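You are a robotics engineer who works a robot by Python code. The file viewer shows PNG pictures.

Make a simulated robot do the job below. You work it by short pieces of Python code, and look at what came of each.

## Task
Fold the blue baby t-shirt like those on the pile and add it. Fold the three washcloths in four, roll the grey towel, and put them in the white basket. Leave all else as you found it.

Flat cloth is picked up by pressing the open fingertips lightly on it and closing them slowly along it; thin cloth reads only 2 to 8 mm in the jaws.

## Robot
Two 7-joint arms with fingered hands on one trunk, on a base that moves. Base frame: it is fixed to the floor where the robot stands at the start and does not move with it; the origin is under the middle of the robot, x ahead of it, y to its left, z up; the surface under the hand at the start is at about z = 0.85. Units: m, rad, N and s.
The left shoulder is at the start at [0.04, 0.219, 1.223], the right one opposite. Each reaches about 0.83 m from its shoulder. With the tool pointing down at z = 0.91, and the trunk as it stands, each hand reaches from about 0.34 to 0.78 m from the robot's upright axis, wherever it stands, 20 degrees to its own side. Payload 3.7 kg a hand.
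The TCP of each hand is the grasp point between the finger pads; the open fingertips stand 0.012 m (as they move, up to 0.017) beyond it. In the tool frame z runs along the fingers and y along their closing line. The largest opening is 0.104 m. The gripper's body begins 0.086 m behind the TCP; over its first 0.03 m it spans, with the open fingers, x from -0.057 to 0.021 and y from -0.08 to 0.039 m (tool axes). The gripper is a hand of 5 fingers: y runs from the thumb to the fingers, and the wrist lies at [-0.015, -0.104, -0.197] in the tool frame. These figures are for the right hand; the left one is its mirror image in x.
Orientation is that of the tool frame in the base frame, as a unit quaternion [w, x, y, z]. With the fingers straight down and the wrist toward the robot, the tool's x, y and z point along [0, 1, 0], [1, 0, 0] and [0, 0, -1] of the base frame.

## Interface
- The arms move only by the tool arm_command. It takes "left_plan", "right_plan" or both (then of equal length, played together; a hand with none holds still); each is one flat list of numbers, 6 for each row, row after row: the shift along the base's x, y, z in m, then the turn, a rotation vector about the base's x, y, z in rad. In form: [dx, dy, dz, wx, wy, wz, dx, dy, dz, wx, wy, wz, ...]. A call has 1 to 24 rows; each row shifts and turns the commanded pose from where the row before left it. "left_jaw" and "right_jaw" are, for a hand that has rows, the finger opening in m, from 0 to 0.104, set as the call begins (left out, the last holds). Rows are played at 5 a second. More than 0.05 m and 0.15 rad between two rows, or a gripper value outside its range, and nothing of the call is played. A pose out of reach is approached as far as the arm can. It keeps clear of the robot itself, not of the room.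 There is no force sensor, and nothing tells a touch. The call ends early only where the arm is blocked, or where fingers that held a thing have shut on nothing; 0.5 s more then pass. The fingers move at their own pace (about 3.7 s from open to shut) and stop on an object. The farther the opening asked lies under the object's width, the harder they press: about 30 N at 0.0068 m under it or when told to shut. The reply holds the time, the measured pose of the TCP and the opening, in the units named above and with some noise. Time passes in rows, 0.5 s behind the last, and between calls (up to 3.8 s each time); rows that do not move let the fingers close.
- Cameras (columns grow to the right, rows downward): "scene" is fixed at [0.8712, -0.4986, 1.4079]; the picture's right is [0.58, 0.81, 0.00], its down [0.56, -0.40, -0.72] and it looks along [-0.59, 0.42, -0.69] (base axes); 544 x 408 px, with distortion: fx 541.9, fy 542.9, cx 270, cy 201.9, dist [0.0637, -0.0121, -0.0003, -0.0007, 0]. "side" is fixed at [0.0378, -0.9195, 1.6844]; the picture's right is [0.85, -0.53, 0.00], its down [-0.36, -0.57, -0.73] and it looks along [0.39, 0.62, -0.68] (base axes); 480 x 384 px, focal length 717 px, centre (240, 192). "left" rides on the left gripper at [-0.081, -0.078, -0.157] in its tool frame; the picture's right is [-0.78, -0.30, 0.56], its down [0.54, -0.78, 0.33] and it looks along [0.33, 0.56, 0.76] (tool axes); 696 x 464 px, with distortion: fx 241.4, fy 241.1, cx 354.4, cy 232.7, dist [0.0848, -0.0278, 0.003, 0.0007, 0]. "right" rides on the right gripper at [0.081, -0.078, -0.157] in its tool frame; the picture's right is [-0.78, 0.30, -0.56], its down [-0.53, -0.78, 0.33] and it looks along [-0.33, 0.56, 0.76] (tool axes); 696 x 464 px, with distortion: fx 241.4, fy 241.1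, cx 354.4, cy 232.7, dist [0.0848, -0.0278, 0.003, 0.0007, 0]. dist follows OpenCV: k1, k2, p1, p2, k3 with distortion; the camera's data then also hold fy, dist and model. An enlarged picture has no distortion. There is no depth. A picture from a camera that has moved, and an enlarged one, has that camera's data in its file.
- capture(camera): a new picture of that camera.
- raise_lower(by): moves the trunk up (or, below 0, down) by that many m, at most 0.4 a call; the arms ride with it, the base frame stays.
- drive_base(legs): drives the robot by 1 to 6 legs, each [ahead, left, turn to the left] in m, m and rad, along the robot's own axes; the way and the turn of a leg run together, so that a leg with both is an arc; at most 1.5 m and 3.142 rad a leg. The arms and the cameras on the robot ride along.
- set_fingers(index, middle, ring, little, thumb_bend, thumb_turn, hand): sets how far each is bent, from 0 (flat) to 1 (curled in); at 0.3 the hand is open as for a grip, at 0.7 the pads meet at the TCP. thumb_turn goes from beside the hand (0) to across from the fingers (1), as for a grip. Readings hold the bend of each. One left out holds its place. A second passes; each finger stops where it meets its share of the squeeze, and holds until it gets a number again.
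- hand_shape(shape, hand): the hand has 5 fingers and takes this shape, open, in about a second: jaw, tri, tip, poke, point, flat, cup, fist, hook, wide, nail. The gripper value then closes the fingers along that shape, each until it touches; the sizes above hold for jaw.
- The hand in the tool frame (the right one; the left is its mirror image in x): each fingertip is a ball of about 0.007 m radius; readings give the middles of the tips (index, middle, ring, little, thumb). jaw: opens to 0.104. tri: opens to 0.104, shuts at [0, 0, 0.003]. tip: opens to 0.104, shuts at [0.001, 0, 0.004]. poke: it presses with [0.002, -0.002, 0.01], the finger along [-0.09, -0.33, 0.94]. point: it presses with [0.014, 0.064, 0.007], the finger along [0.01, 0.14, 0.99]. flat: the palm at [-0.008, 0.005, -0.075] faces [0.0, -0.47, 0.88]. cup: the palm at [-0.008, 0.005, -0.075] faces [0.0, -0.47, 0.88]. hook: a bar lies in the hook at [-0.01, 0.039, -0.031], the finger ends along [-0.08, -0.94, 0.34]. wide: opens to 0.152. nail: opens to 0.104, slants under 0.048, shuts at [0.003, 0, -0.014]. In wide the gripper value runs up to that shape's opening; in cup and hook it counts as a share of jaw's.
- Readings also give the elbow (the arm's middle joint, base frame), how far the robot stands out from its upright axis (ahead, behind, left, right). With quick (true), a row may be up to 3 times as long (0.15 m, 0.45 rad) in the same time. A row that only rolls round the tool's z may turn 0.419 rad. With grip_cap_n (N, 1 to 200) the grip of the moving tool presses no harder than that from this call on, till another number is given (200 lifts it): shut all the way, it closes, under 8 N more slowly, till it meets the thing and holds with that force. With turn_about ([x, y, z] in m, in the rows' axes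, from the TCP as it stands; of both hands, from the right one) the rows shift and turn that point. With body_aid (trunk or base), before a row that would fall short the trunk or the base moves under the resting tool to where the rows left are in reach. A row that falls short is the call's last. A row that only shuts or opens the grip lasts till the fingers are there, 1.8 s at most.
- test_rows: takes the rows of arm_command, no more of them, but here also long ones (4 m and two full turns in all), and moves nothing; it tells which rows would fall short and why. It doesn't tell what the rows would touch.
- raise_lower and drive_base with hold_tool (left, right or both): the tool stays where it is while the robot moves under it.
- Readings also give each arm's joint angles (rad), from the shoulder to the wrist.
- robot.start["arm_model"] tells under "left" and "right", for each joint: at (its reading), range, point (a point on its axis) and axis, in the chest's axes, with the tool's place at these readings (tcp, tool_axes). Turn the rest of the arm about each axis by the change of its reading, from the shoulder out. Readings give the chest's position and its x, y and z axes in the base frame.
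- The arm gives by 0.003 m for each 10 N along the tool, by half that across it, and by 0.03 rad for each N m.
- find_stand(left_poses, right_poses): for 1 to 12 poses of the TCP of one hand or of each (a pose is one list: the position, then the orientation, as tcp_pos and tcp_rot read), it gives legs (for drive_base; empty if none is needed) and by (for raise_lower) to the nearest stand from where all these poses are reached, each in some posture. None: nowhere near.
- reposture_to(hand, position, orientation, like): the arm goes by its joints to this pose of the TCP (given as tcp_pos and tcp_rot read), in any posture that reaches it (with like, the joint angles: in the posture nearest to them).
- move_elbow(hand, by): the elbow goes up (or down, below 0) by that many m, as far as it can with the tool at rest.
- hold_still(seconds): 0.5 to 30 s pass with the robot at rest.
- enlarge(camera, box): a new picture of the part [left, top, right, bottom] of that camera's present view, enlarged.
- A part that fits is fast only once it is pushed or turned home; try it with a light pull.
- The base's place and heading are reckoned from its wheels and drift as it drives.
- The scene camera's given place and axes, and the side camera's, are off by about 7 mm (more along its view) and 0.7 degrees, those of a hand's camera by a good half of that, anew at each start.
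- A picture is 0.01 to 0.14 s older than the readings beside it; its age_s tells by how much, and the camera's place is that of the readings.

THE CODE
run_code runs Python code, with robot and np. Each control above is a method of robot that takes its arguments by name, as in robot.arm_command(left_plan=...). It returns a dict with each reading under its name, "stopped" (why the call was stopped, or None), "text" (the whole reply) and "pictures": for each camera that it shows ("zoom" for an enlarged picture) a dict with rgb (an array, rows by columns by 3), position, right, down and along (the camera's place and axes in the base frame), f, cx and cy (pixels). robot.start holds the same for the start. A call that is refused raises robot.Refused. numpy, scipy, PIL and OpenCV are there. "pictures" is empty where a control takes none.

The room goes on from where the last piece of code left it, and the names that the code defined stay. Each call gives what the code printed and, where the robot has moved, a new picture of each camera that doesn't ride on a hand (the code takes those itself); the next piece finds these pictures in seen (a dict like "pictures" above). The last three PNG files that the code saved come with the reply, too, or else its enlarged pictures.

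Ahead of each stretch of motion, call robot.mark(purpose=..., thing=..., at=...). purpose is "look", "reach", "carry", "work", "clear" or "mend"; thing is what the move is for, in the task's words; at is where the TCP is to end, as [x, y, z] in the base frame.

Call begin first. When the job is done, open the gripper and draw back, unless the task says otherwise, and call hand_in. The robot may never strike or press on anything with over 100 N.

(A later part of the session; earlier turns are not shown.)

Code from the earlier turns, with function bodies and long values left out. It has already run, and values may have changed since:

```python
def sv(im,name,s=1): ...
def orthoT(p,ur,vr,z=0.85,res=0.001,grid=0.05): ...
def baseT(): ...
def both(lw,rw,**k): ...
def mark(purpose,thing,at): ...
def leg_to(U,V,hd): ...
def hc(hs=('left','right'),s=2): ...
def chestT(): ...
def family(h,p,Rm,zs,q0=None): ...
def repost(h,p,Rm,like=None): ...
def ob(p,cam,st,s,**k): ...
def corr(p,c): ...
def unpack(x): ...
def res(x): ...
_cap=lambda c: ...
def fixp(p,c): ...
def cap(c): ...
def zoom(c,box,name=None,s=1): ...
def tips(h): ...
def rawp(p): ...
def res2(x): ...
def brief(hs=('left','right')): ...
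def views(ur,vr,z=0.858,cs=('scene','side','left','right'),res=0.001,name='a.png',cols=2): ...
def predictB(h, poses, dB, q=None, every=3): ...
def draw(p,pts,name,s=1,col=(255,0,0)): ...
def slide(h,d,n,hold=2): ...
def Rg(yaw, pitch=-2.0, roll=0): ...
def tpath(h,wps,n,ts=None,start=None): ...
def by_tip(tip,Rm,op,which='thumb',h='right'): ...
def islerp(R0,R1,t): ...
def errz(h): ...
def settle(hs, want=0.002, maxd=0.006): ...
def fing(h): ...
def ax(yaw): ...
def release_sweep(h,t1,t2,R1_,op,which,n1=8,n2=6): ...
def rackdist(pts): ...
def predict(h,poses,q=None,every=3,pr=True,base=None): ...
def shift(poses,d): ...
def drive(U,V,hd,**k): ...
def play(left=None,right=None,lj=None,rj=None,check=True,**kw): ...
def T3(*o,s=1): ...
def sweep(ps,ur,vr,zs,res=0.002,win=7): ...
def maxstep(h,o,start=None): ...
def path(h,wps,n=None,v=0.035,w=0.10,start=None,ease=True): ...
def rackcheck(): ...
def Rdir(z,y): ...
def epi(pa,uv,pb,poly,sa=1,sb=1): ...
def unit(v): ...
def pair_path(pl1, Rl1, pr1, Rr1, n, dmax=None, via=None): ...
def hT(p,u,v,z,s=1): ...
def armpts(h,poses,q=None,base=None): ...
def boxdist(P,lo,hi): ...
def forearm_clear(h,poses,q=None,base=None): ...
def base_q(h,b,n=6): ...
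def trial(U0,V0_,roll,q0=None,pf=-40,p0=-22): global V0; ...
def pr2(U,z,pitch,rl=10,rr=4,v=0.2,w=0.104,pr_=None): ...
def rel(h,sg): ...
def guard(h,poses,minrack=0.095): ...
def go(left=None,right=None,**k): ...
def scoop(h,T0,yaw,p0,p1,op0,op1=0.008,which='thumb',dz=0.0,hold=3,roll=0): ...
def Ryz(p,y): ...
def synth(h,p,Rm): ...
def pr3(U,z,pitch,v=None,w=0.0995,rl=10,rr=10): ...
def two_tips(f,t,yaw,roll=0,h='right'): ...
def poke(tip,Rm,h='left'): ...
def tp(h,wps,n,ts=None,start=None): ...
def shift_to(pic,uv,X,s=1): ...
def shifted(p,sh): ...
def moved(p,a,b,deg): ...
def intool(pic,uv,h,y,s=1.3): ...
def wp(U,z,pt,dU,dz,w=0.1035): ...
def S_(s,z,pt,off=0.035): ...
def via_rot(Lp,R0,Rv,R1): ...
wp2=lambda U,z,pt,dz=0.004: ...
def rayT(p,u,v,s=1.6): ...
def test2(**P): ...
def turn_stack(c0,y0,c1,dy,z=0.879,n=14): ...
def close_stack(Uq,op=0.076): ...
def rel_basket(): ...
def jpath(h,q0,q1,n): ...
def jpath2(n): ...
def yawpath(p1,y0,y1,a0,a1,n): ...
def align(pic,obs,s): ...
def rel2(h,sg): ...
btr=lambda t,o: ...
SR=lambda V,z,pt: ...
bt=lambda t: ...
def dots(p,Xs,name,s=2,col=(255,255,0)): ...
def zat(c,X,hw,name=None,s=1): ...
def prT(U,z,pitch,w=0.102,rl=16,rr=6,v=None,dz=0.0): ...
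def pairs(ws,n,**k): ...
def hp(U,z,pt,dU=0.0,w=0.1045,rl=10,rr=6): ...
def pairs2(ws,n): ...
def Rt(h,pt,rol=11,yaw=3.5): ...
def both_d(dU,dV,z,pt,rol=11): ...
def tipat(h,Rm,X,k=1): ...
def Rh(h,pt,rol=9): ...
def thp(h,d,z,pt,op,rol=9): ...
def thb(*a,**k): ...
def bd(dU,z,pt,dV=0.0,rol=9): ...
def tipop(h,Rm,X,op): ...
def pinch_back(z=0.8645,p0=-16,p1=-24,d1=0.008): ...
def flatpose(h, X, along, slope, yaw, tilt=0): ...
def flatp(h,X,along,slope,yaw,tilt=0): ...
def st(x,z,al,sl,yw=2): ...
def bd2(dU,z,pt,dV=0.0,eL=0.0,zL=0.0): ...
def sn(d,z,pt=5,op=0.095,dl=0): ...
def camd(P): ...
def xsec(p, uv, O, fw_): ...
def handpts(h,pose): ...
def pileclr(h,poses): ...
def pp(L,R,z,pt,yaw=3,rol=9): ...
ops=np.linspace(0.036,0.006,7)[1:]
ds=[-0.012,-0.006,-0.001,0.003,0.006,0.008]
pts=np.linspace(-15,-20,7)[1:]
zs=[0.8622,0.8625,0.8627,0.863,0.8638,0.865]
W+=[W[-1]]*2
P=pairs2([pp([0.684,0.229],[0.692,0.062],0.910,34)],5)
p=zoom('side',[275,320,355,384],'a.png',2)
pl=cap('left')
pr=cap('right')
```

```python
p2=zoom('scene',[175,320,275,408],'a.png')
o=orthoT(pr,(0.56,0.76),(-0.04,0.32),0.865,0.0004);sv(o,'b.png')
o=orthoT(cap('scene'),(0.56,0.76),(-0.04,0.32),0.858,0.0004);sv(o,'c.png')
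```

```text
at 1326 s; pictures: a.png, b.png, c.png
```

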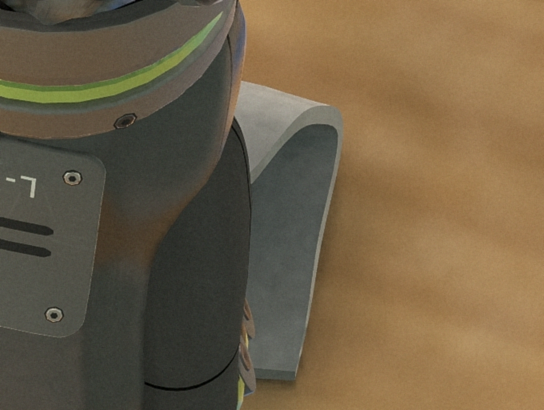

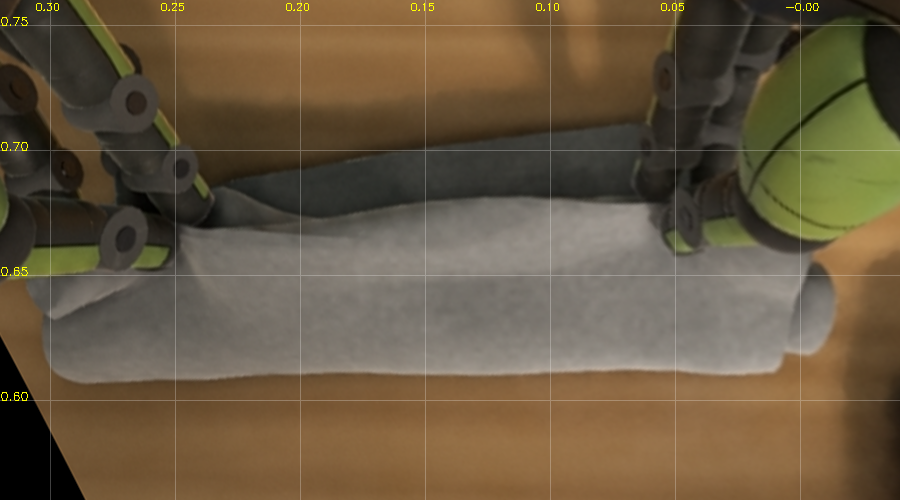

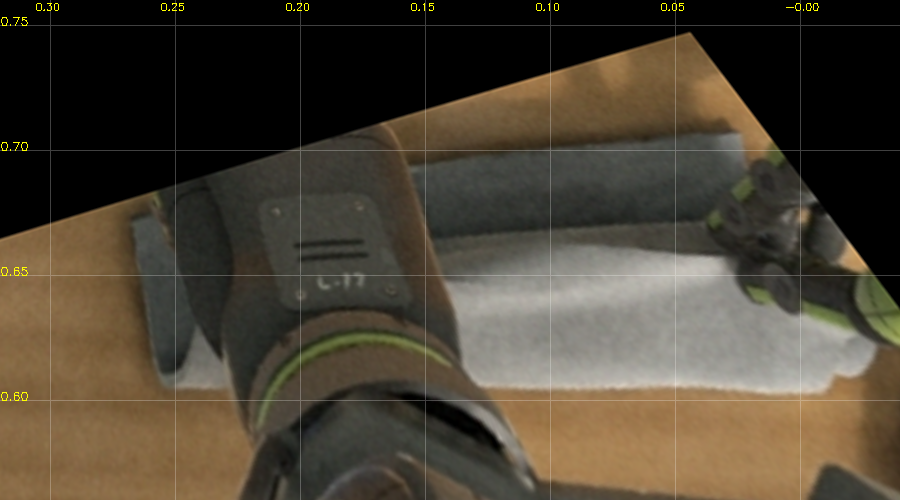

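```python
P=pairs2([pp([0.660,0.227],[0.668,0.060],0.918,27),pp([0.636,0.226],[0.642,0.059],0.913,18),pp([0.617,0.225],[0.621,0.058],0.902,9)],10)
print(test2(**P),camd(P),pileclr('right',P['right']))
mark('work','grey towel',P['right'][-1][0])
go(**P)
p=zoom('side',[255,320,335,384],'a.png',2)
pl=cap('left');sv(pl['rgb'],'b.png')
p2=zoom('scene',[0,240,280,408],'c.png')
```

```text
every row is in reach 0.05626735280677218 0.046001847400485116
left rack 0.156 pile 0.360 board 0.255 end elb [0.32 0.45 1.17] q [ 1.05  1.29 -1.38  2.05  0.97 -0.95  1.01]
right rack 0.552 pile 0.184 board 0.255 end elb [ 0.54 -0.28  1.13] q [ 1.27  0.06 -1.62  1.63  0.76 -1.39  1.67]
at 1329 s; pictures: scene, side, a.png, b.png, c.png
```

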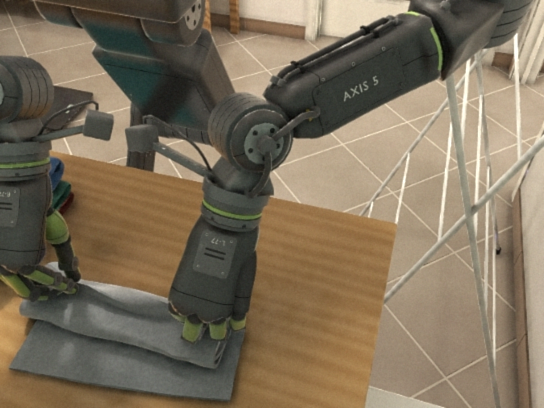

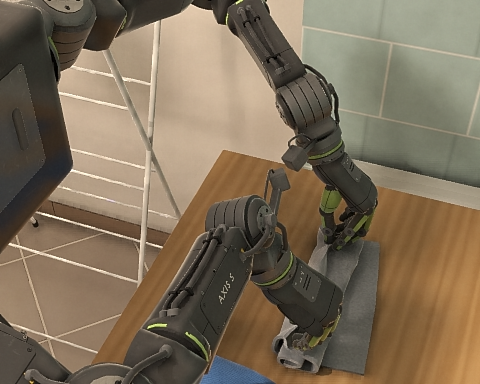

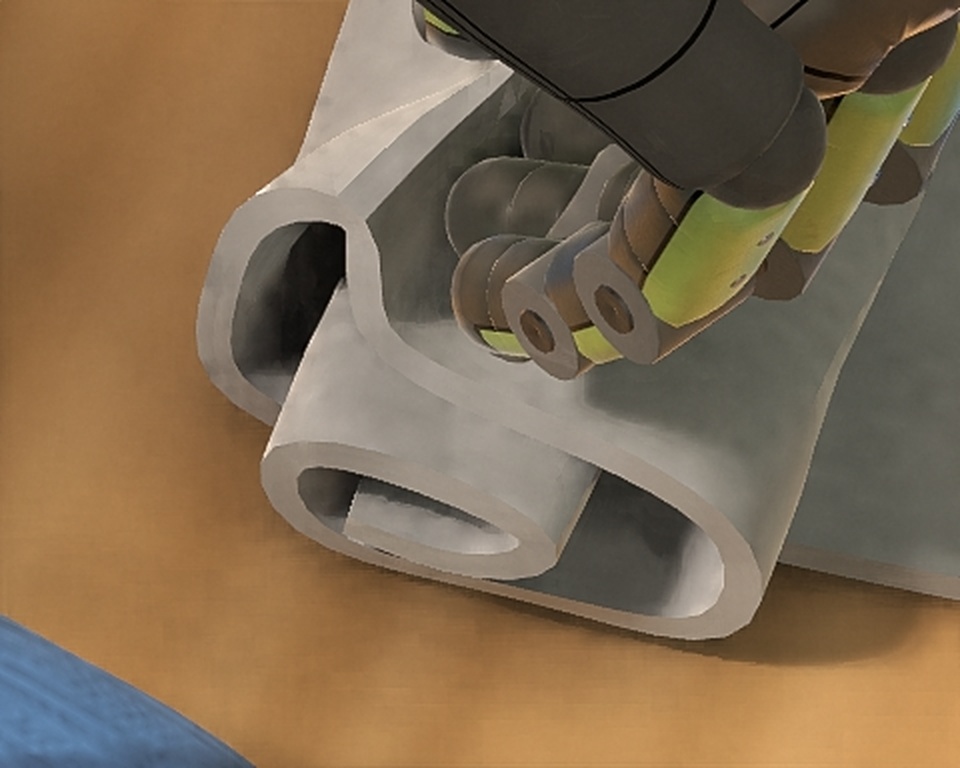

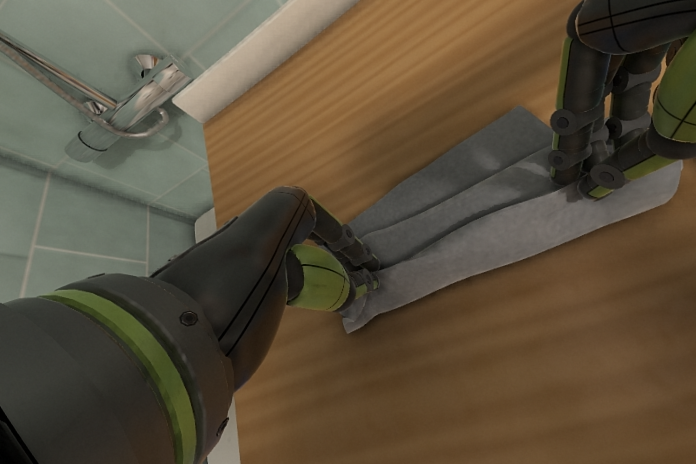

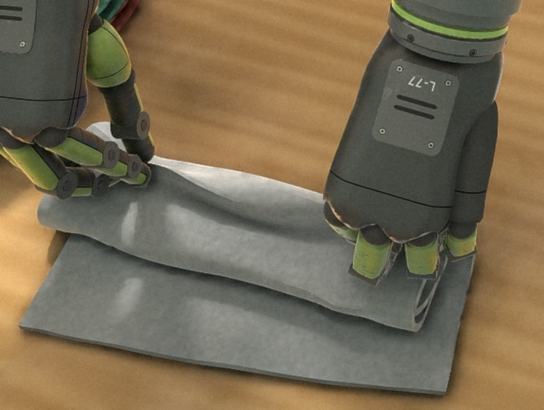

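```python
P=pairs2([pp([0.598,0.224],[0.601,0.057],0.895,1)],5)
mark('work','grey towel',P['right'][-1][0])
go(**P)
p=zoom('side',[245,315,335,384],'a.png')
W=[pp([0.598,0.224],[0.601,0.057],0.896,1),pp([0.598,0.224],[0.601,0.057],0.897,0),pp([0.598,0.224],[0.601,0.057],0.898,-1),pp([0.598,0.224],[0.601,0.057],0.900,-2),pp([0.598,0.224],[0.601,0.057],0.902,-4),pp([0.597,0.224],[0.600,0.057],0.905,-6),pp([0.596,0.224],[0.599,0.057],0.909,-8),pp([0.594,0.224],[0.597,0.057],0.912,-10)]
mark('clear','grey towel',W[-1][1][0])
go(left=[w[0] for w in W],right=[w[1] for w in W],lj=0.036,rj=0.036)
brief()
p=zoom('side',[245,315,335,384],'a.png')
pl=cap('left');pr=cap('right')
o=orthoT(pl,(0.52,0.78),(-0.06,0.32),0.862,0.0005);sv(o,'b.png')
o=orthoT(pr,(0.52,0.78),(-0.06,0.32),0.862,0.0005);sv(o,'c.png')
```

```text
left rack 0.140 pile 0.349 board 0.236 end elb [0.29 0.46 1.18] q [ 0.94  1.38 -1.39  2.18  0.67 -0.83  1.21]
right rack 0.522 pile 0.167 board 0.236 end elb [ 0.54 -0.28  1.13] q [ 1.27  0.05 -1.74  1.75  0.59 -1.43  1.84]
left rack 0.126 pile 0.345 board 0.230 end elb [0.27 0.46 1.19] q [ 0.84  1.45 -1.38  2.29  0.29 -0.76  1.48]
right rack 0.498 pile 0.163 board 0.230 end elb [ 0.54 -0.28  1.13] q [ 1.28  0.03 -1.8   1.85  0.39 -1.55  1.95]
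left cmd [0.594, 0.224, 0.912] err [-0.3 -0.2  0.8] rot [-0.1 -0.3  0.2] open 0.036 tipz [0.9141, 0.9122, 0.9128, 0.9226, 0.9055] [0.56, 0.56, 0.56, 0.56, 0.56, 1.0]
right cmd [0.597, 0.057, 0.912] err [-1.  -1.9  0.2] rot [-0.  -0.2  0.3] open 0.0372 tipz [0.9132, 0.9104, 0.9123, 0.9219, 0.905] [0.56, 0.56, 0.56, 0.56, 0.56, 1.0]
at 1332 s; pictures: scene, side, a.png, b.png, c.png
```

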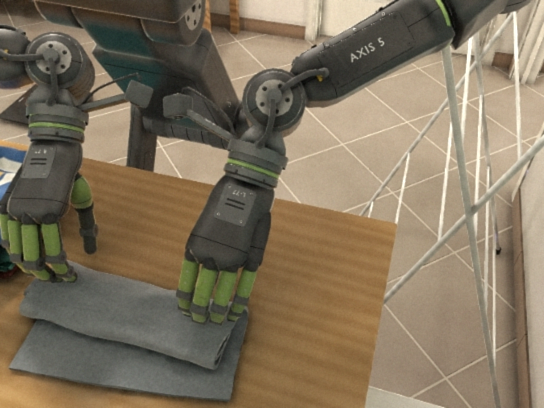

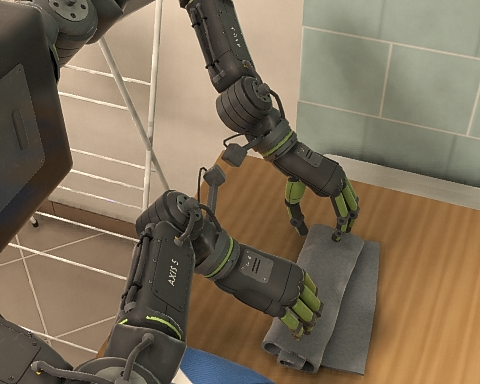

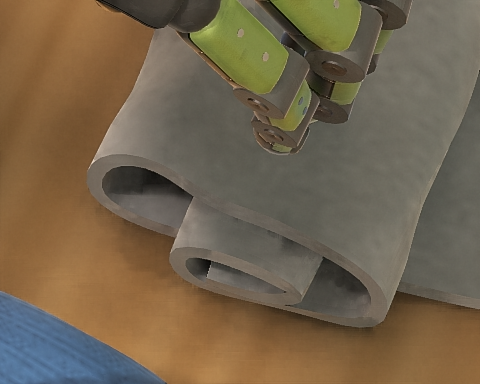

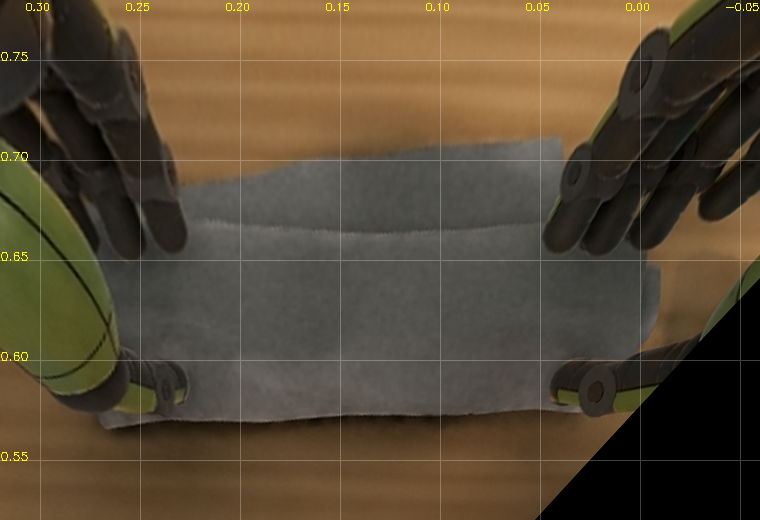

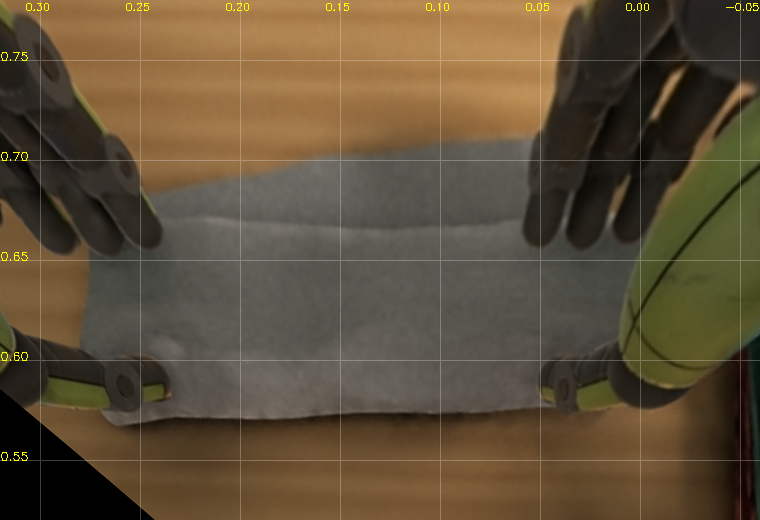

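```python
CL=np.array([0.570,0.220,0]);CR=np.array([0.5755,0.054,0])
A=pairs2([thb(-0.012,0.893,-14,0.036),thb(-0.018,0.878,-16,0.036)],5)
B=[(thp('left',-0.017,z+0.001,-16,0.036),thp('right',-0.017,z,-16,0.036)) for z in (0.871,0.866,0.8625)]
P=dict(left=A['left']+[b[0] for b in B],right=A['right']+[b[1] for b in B])
print(test2(**P),camd(P),pileclr('right',P['right']))
mark('reach','grey towel',P['right'][-1][0])
go(**P)
brief()
pl=zoom('left',[290,100,660,340],'a.png');pr=zoom('right',[30,120,420,360],'b.png')
p=zoom('side',[240,300,340,384],'c.png')
```

```text
every row is in reach 0.05620409533607795 0.029553828614824126
left rack 0.121 pile 0.321 board 0.177 end elb [0.27 0.46 1.17] q [ 0.66  1.43 -1.44  2.27 -0.21 -0.76  1.81]
right rack 0.489 pile 0.111 board 0.176 end elb [ 0.53 -0.27  1.11] q [ 1.21 -0.   -1.95  1.84  0.2  -1.58  2.07]
left cmd [0.5767, 0.2208, 0.8734] err [-1.2 -0.3  0.7] rot [-0.   0.1  0.2] open 0.0357 tipz [0.8778, 0.8761, 0.8766, 0.8865, 0.8644] [0.56, 0.56, 0.56, 0.56, 0.56, 1.0]
right cmd [0.5822, 0.0539, 0.8724] err [-1.5 -2.2  1.6] rot [-0.1 -0.4  0.1] open 0.0372 tipz [0.8777, 0.8751, 0.8764, 0.8866, 0.8639] [0.56, 0.56, 0.56, 0.56, 0.56, 1.0]
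at 1334 s; pictures: scene, side, a.png, b.png, c.png
```

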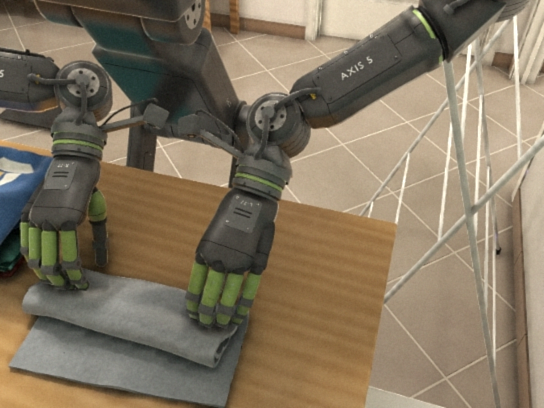

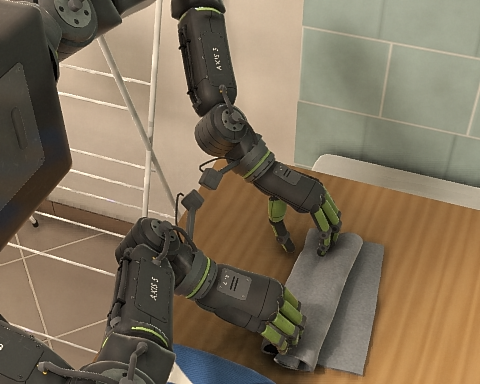

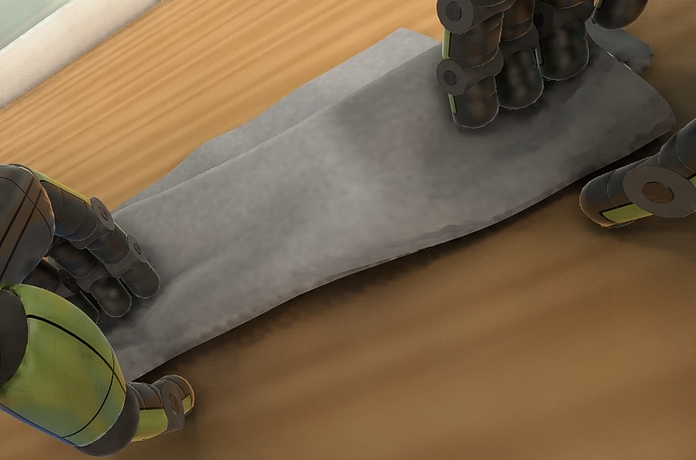

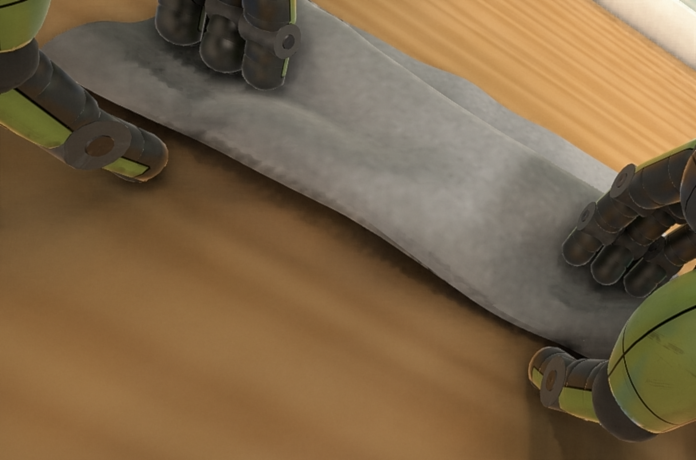

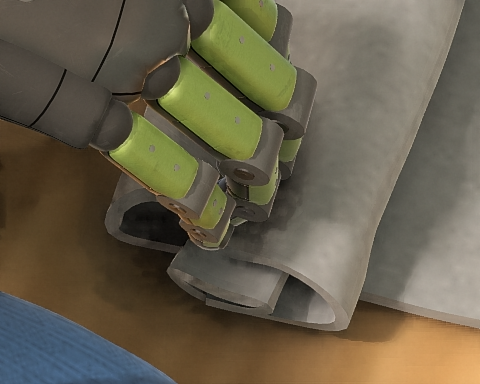

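```python
ops=np.linspace(0.036,0.006,7)[1:];ds=[-0.011,-0.005,0.001,0.006,0.010,0.013];pts=np.linspace(-16,-21,7)[1:];zs=[0.8625,0.8627,0.863,0.8634,0.8643,0.8658]
W=[(thp('left',d_,z_+0.0012,p_,o_),thp('right',d_,z_,p_,o_)) for d_,z_,p_,o_ in zip(ds,zs,pts,ops)];W+=[W[-1]]*2
mark('work','grey towel',W[-1][1][0])
go(left=[w[0] for w in W],right=[w[1] for w in W],lj=0.0,rj=0.0)
brief()
pl=zoom('left',[290,100,660,340],'a.png');pr=zoom('right',[30,120,420,360],'b.png')
p=zoom('side',[240,300,340,384],'c.png')
```

```text
left rack 0.125 pile 0.316 board 0.163 end elb [0.27 0.46 1.17] q [ 0.61  1.4  -1.42  2.22 -0.38 -0.76  1.91]
right rack 0.495 pile 0.098 board 0.162 end elb [ 0.53 -0.26  1.11] q [ 1.21 -0.02 -1.99  1.8   0.11 -1.59  2.1 ]
left cmd [0.5917, 0.2216, 0.8735] err [-1.1 -0.6  1.4] rot [ 0.3 -0.2 -0. ] open 0.0 tipz [0.8724, 0.8721, 0.8705, 0.881, 0.868] [0.68, 0.7, 0.71, 0.72, 0.7, 1.0]
right cmd [0.5972, 0.0547, 0.8723] err [-1.5 -1.4  2.4] rot [-0.2 -0.5  0.2] open 0.0 tipz [0.8727, 0.8709, 0.8709, 0.8809, 0.8664] [0.7, 0.71, 0.71, 0.72, 0.7, 1.0]
at 1337 s; pictures: scene, side, a.png, b.png, c.png
```

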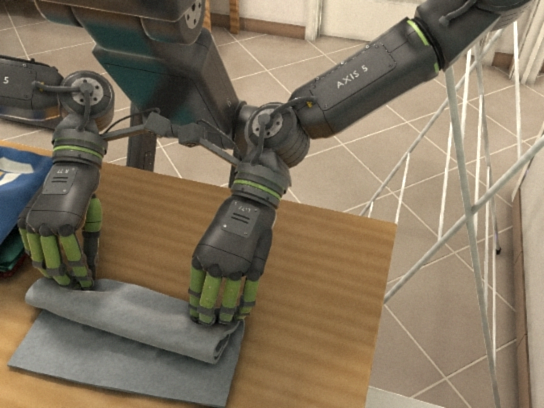

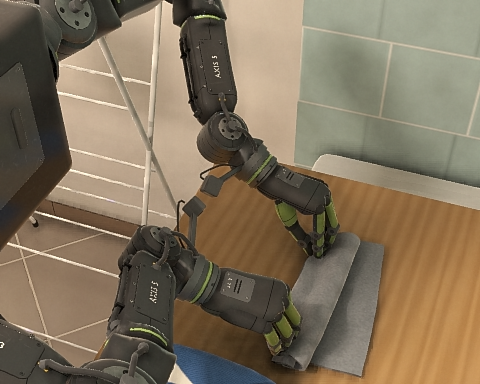

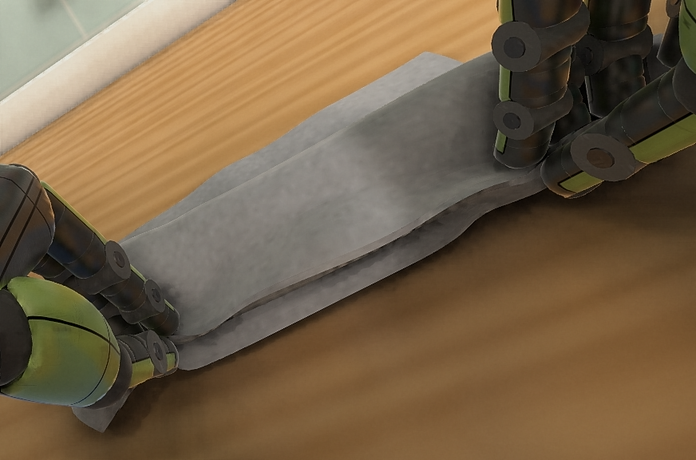

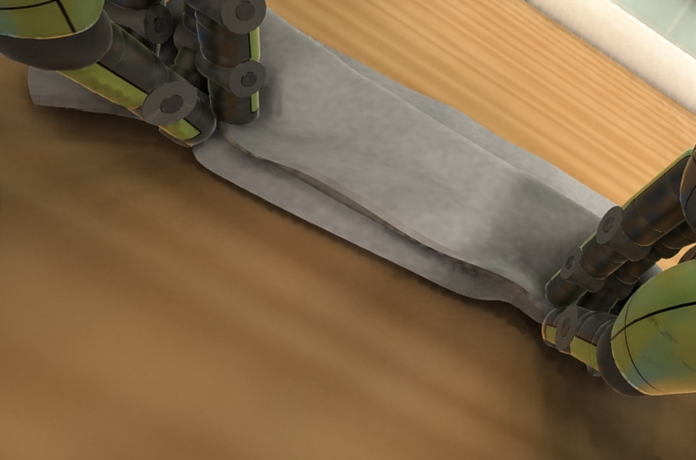

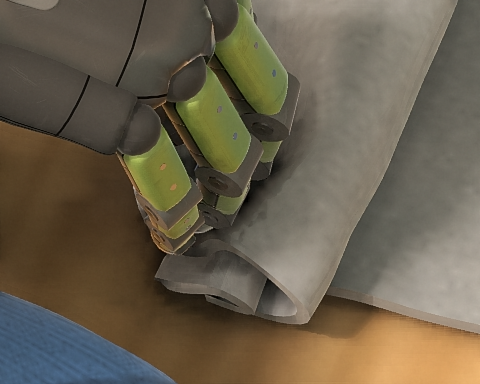

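```python
P=pairs2([pp([0.588,0.222],[0.592,0.055],0.894,-9),pp([0.603,0.222],[0.607,0.055],0.915,5),pp([0.636,0.223],[0.641,0.056],0.925,19),pp([0.674,0.224],[0.680,0.057],0.917,30)],17)
print(test2(**P),camd(P),pileclr('right',P['right']))
mark('work','grey towel',P['right'][-1][0])
go(**P)
brief()
p=zoom('side',[275,320,355,384],'a.png',2)
pl=cap('left');sv(pl['rgb'],'b.png');pr=cap('right');sv(pr['rgb'],'c.png')
```

```text
every row is in reach 0.05623252885675544 0.030295051348760923
left rack 0.125 pile 0.319 board 0.171 end elb [0.41 0.4  1.16] q [ 1.2   0.95 -1.31  1.5   1.4  -1.34  0.65]
right rack 0.497 pile 0.105 board 0.170 end elb [ 0.54 -0.24  1.15] q [ 1.31 -0.08 -1.46  1.01  1.24 -1.37  1.13]
left cmd [0.674, 0.224, 0.917] err [-0.3 -0.5  0.1] rot [ 0.1 -0.2 -0.2] open 0.0 tipz [0.9122, 0.9105, 0.9123, 0.9208, 0.9176] [0.69, 0.71, 0.72, 0.72, 0.7, 1.0]
right cmd [0.68, 0.057, 0.917] err [-1.9 -1.5 -0.3] rot [ 0.2 -0.1  0. ] open 0.0 tipz [0.9106, 0.9093, 0.9118, 0.9197, 0.9182] [0.69, 0.71, 0.72, 0.72, 0.71, 1.0]
at 1341 s; pictures: scene, side, a.png, b.png, c.png
```

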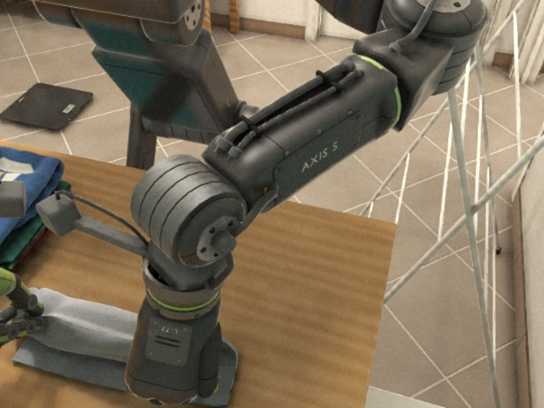

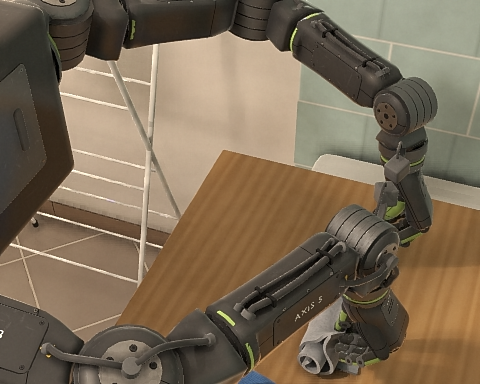

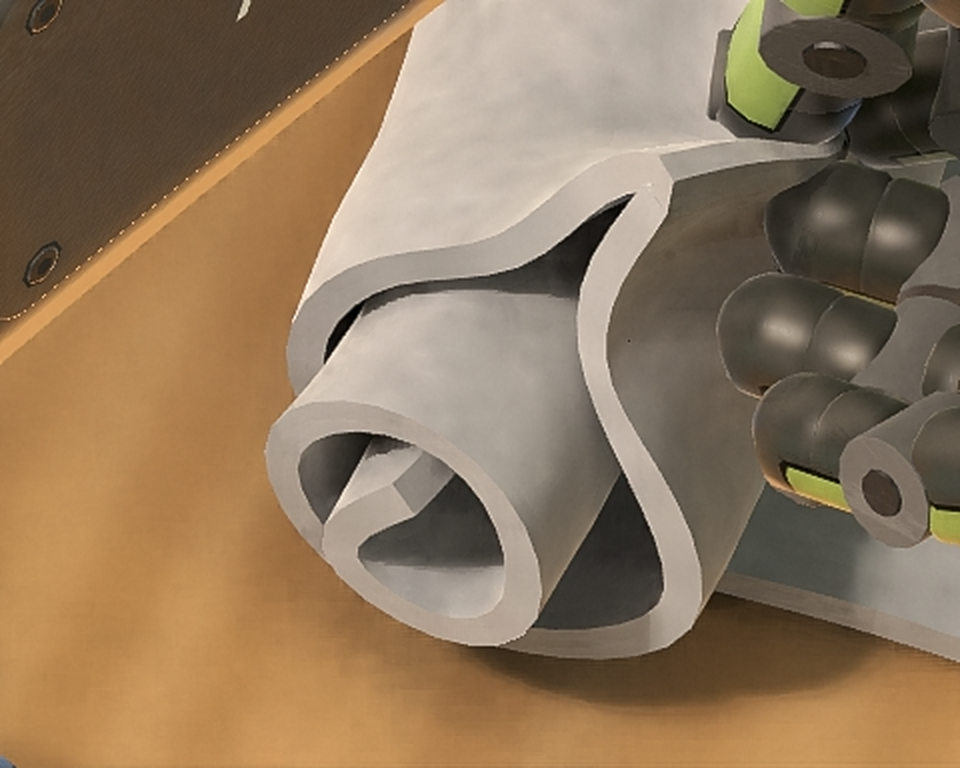

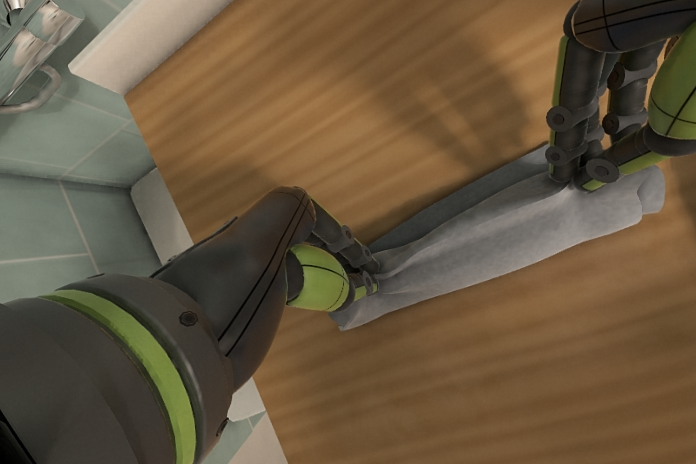

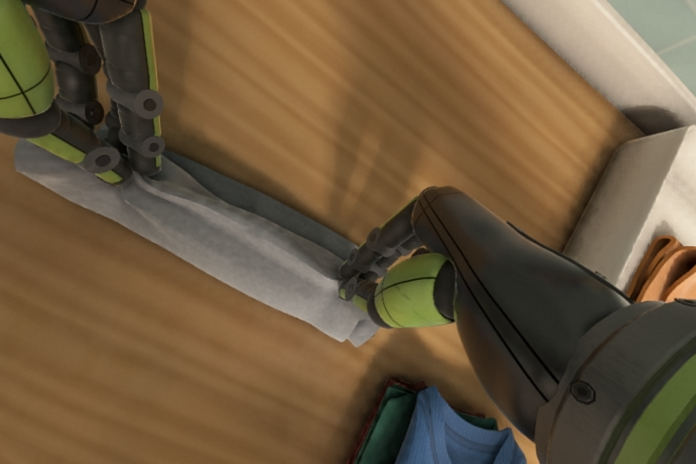

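```python
P=pairs2([pp([0.696,0.225],[0.703,0.058],0.903,33)],6)
print(test2(**P))
mark('work','grey towel',P['right'][-1][0])
go(**P)
p=zoom('side',[285,320,365,384],'a.png',2)
pl=cap('left');pr=cap('right')
o=orthoT(pl,(0.58,0.78),(-0.04,0.32),0.862,0.0004);sv(o,'b.png')
o=orthoT(cap('scene'),(0.58,0.78),(-0.04,0.32),0.858,0.0004);sv(o,'c.png')
```

```text
every row is in reach
left rack 0.199 pile 0.380 board 0.268 end elb [0.44 0.38 1.16] q [ 1.24  0.86 -1.37  1.32  1.45 -1.34  0.57]
right rack 0.608 pile 0.205 board 0.268 end elb [ 0.53 -0.21  1.15] q [ 1.3  -0.18 -1.42  0.75  1.27 -1.36  0.96]
at 1344 s; pictures: scene, side, a.png, b.png, c.png
```

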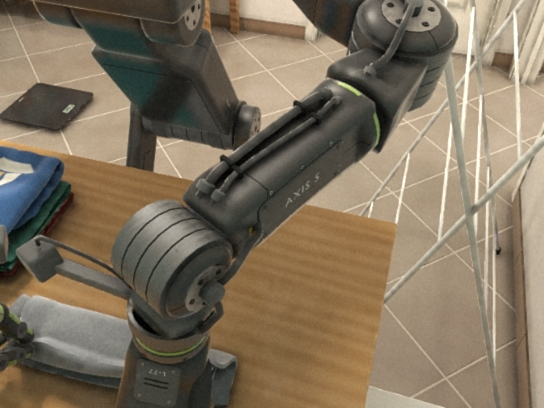

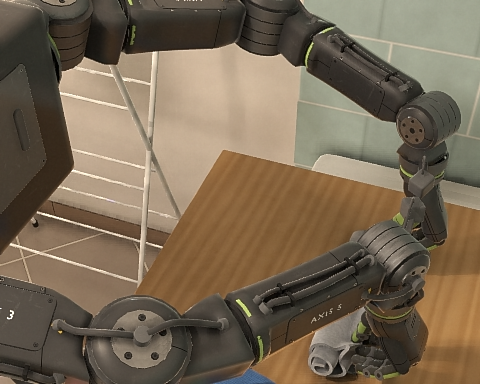

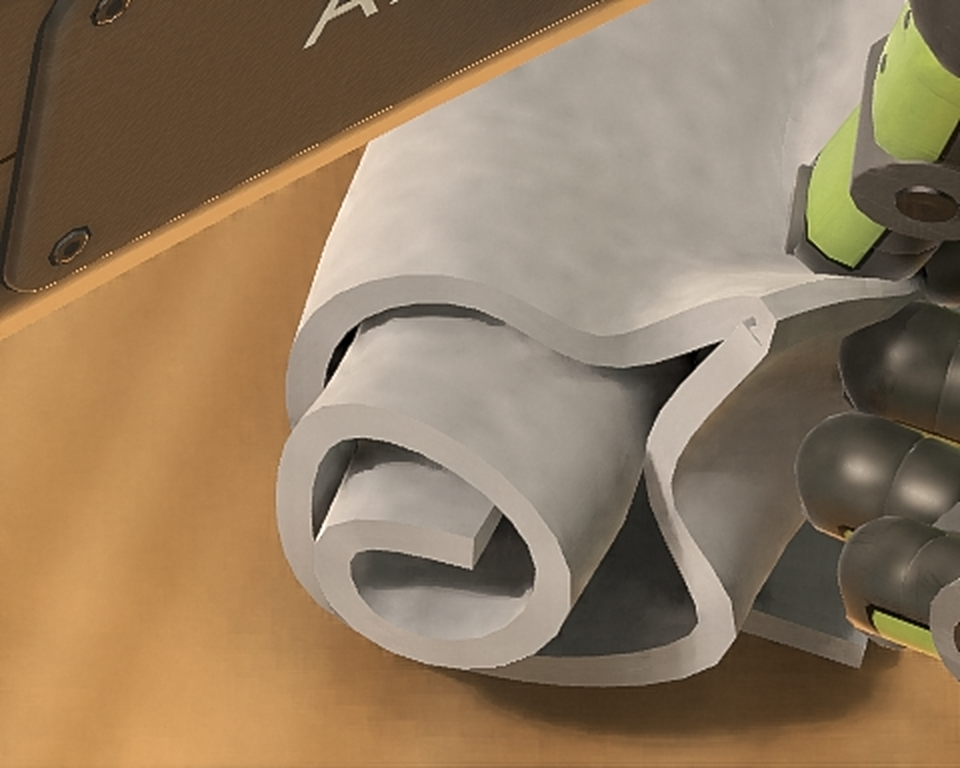

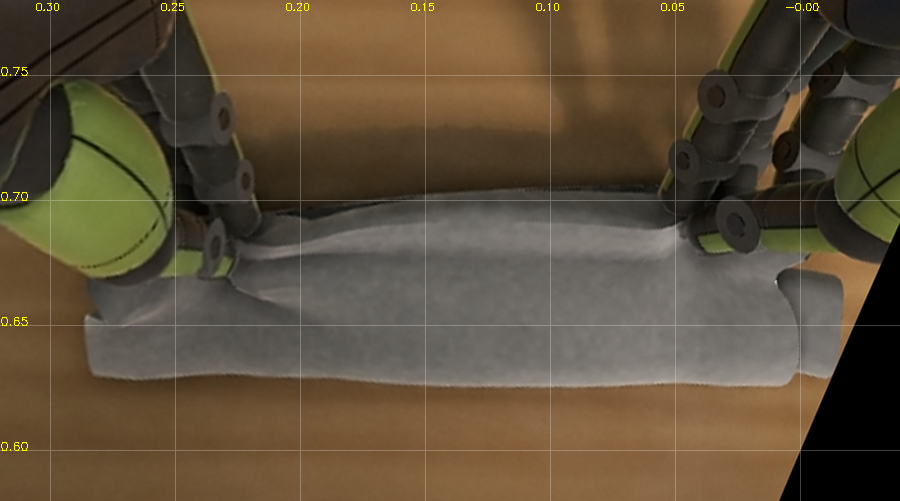

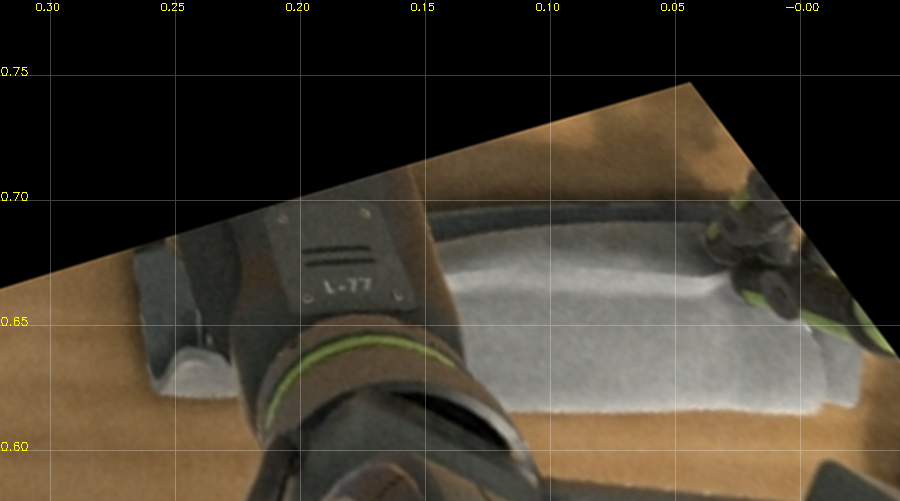

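```python
P=pairs2([pp([0.722,0.225],[0.727,0.058],0.892,27)],6)
print(test2(**P))
mark('work','grey towel',P['right'][-1][0])
go(**P)
brief()
p=zoom('side',[295,320,375,384],'a.png',2)
pl=cap('left');pr=cap('right')
o=orthoT(pl,(0.58,0.78),(-0.04,0.32),0.862,0.0004);sv(o,'b.png')
o=orthoT(cap('scene'),(0.58,0.78),(-0.04,0.32),0.858,0.0004);sv(o,'c.png')
```

```text
every row is in reach
left rack 0.204 pile 0.375 board 0.258 end elb [0.44 0.37 1.15] q [ 1.22  0.84 -1.36  1.29  1.39 -1.23  0.56]
right rack 0.608 pile 0.197 board 0.258 end elb [ 0.53 -0.21  1.14] q [ 1.29 -0.19 -1.44  0.72  1.2  -1.26  0.96]
left cmd [0.722, 0.225, 0.892] err [-0.5 -0.1  0.2] rot [ 0.1  0.2 -0. ] open 0.0 tipz [0.8874, 0.8856, 0.8874, 0.8961, 0.8923] [0.69, 0.71, 0.72, 0.72, 0.7, 1.0]
right cmd [0.727, 0.058, 0.892] err [-1.4 -1.8  0.5] rot [ 0.2 -0.  -0.1] open 0.0 tipz [0.8865, 0.885, 0.8875, 0.8958, 0.8935] [0.69, 0.71, 0.72, 0.72, 0.71, 1.0]
at 1351 s; pictures: scene, side, a.png, b.png, c.png
```

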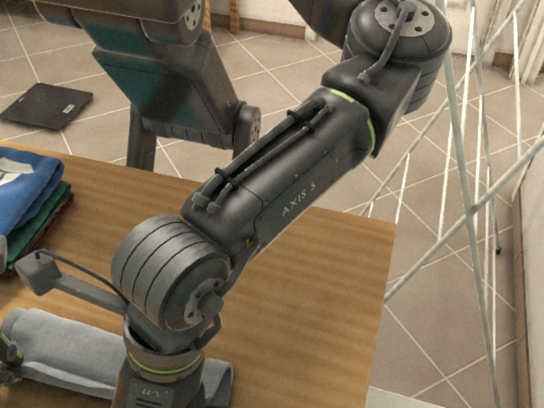

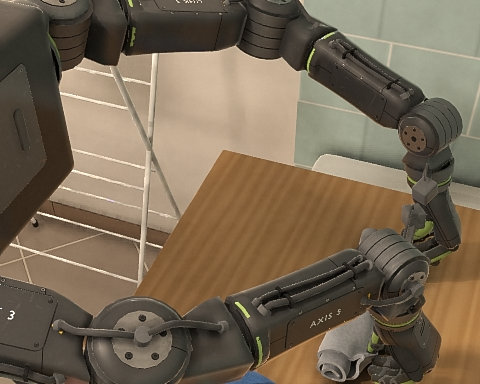

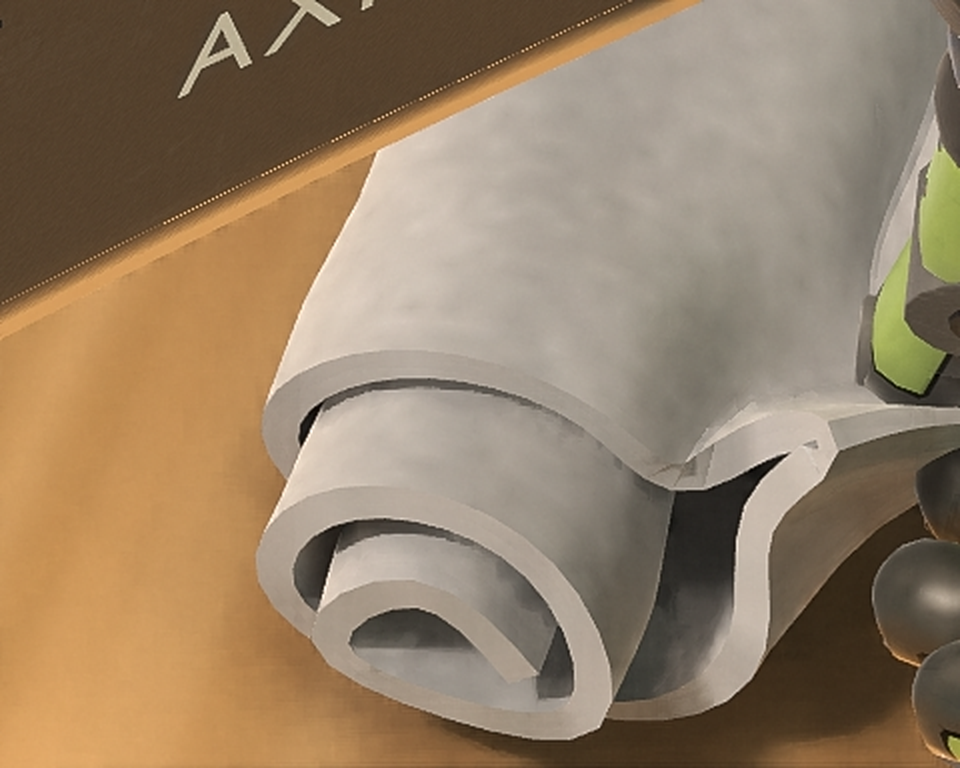

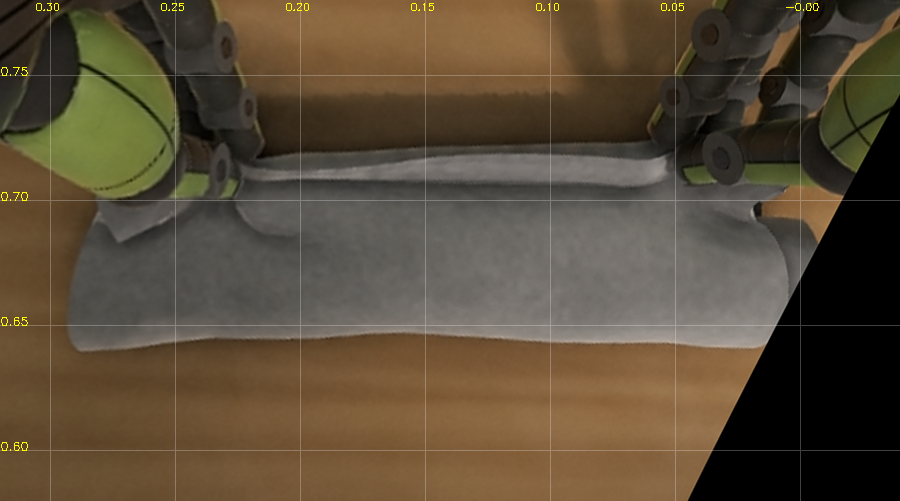

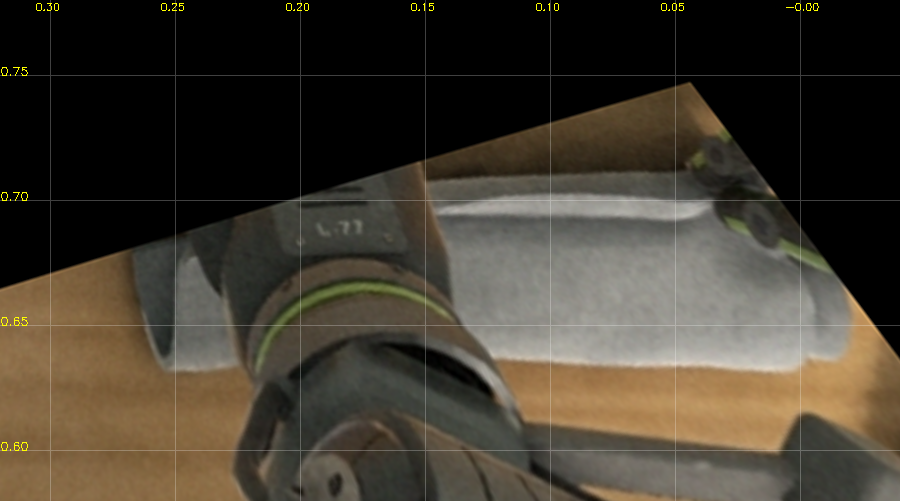

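```python
P=pairs2([pp([0.704,0.225],[0.709,0.058],0.899,22),pp([0.686,0.225],[0.690,0.058],0.905,16),pp([0.668,0.225],[0.671,0.058],0.903,9)],10)
print(test2(**P))
mark('work','grey towel',P['right'][-1][0])
go(**P)
p=zoom('side',[290,320,370,384],'a.png',2)
pl=cap('left');sv(pl['rgb'],'b.png')
p2=zoom('scene',[0,270,280,408],'c.png')
```

```text
every row is in reach
left rack 0.175 pile 0.361 board 0.256 end elb [0.36 0.43 1.16] q [ 1.12  1.16 -1.39  1.86  1.05 -0.96  0.92]
right rack 0.591 pile 0.185 board 0.256 end elb [ 0.54 -0.28  1.13] q [ 1.28  0.04 -1.58  1.44  0.81 -1.3   1.52]
at 1354 s; pictures: scene, side, a.png, b.png, c.png
```

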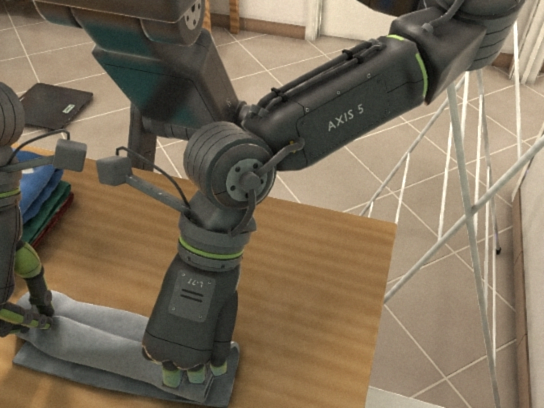

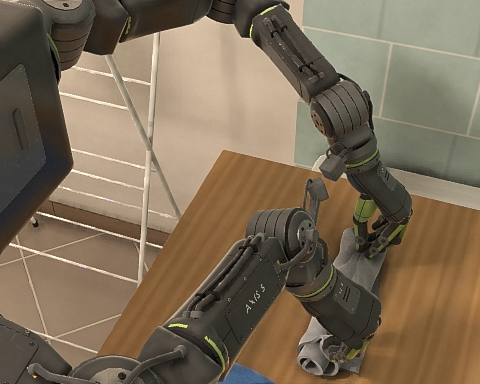

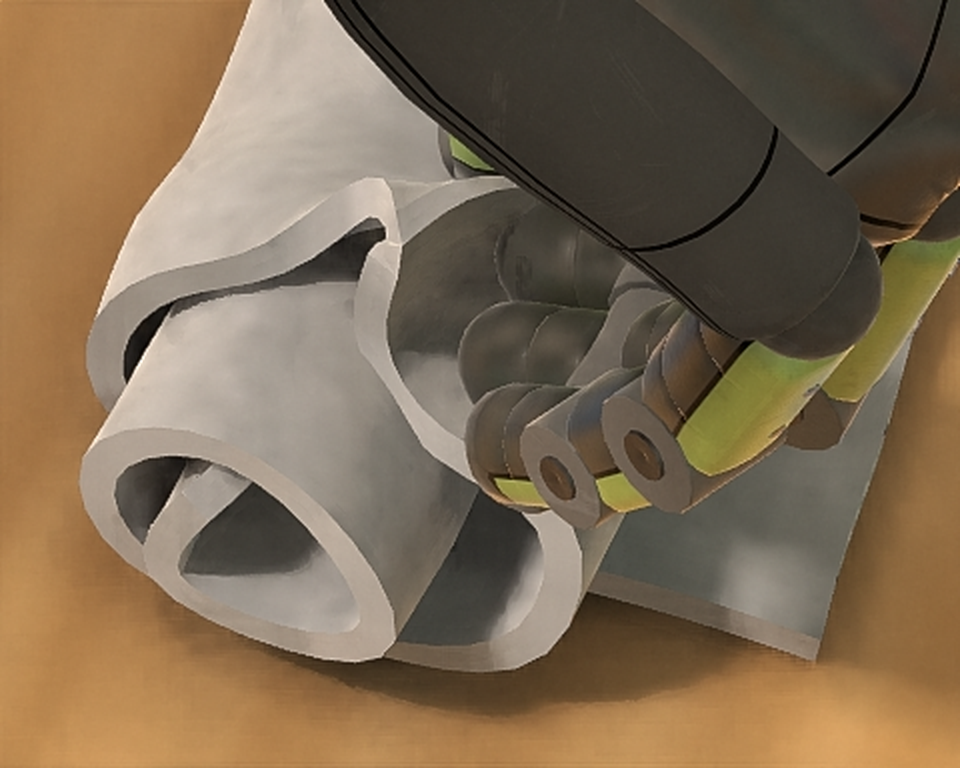

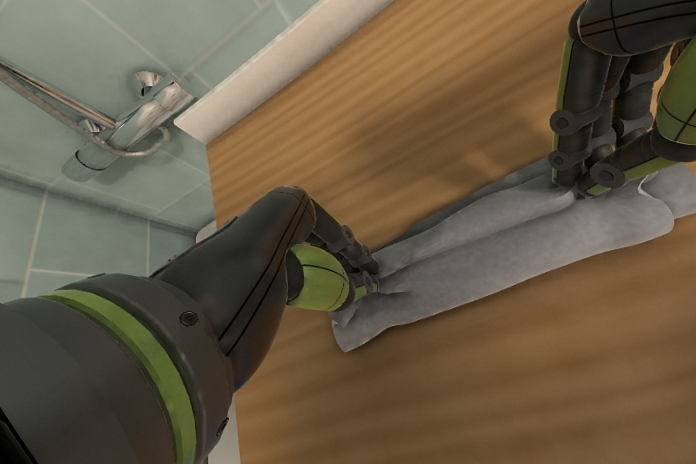

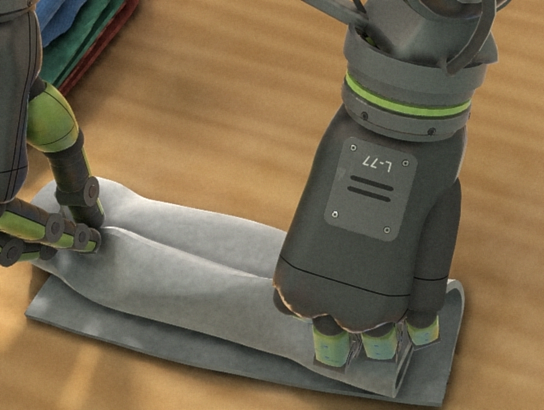

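```python
P=pairs2([pp([0.680,0.225],[0.685,0.058],0.912,20),pp([0.700,0.225],[0.706,0.058],0.903,26),pp([0.726,0.225],[0.731,0.058],0.891,25)],12)
print(test2(**P))
mark('work','grey towel',P['right'][-1][0])
go(**P)
p=zoom('side',[295,320,375,384],'a.png',2)
pl=cap('left');pr=cap('right')
o=orthoT(pr,(0.58,0.78),(-0.04,0.32),0.868,0.0004);sv(o,'b.png')
o=orthoT(cap('scene'),(0.58,0.78),(-0.04,0.32),0.868,0.0004);sv(o,'c.png')
```

```text
every row is in reach
left rack 0.178 pile 0.364 board 0.257 end elb [0.44 0.38 1.15] q [ 1.22  0.84 -1.37  1.31  1.37 -1.2   0.57]
right rack 0.597 pile 0.192 board 0.257 end elb [ 0.53 -0.21  1.15] q [ 1.3  -0.18 -1.48  0.74  1.21 -1.23  0.98]
at 1358 s; pictures: scene, side, a.png, b.png, c.png
```

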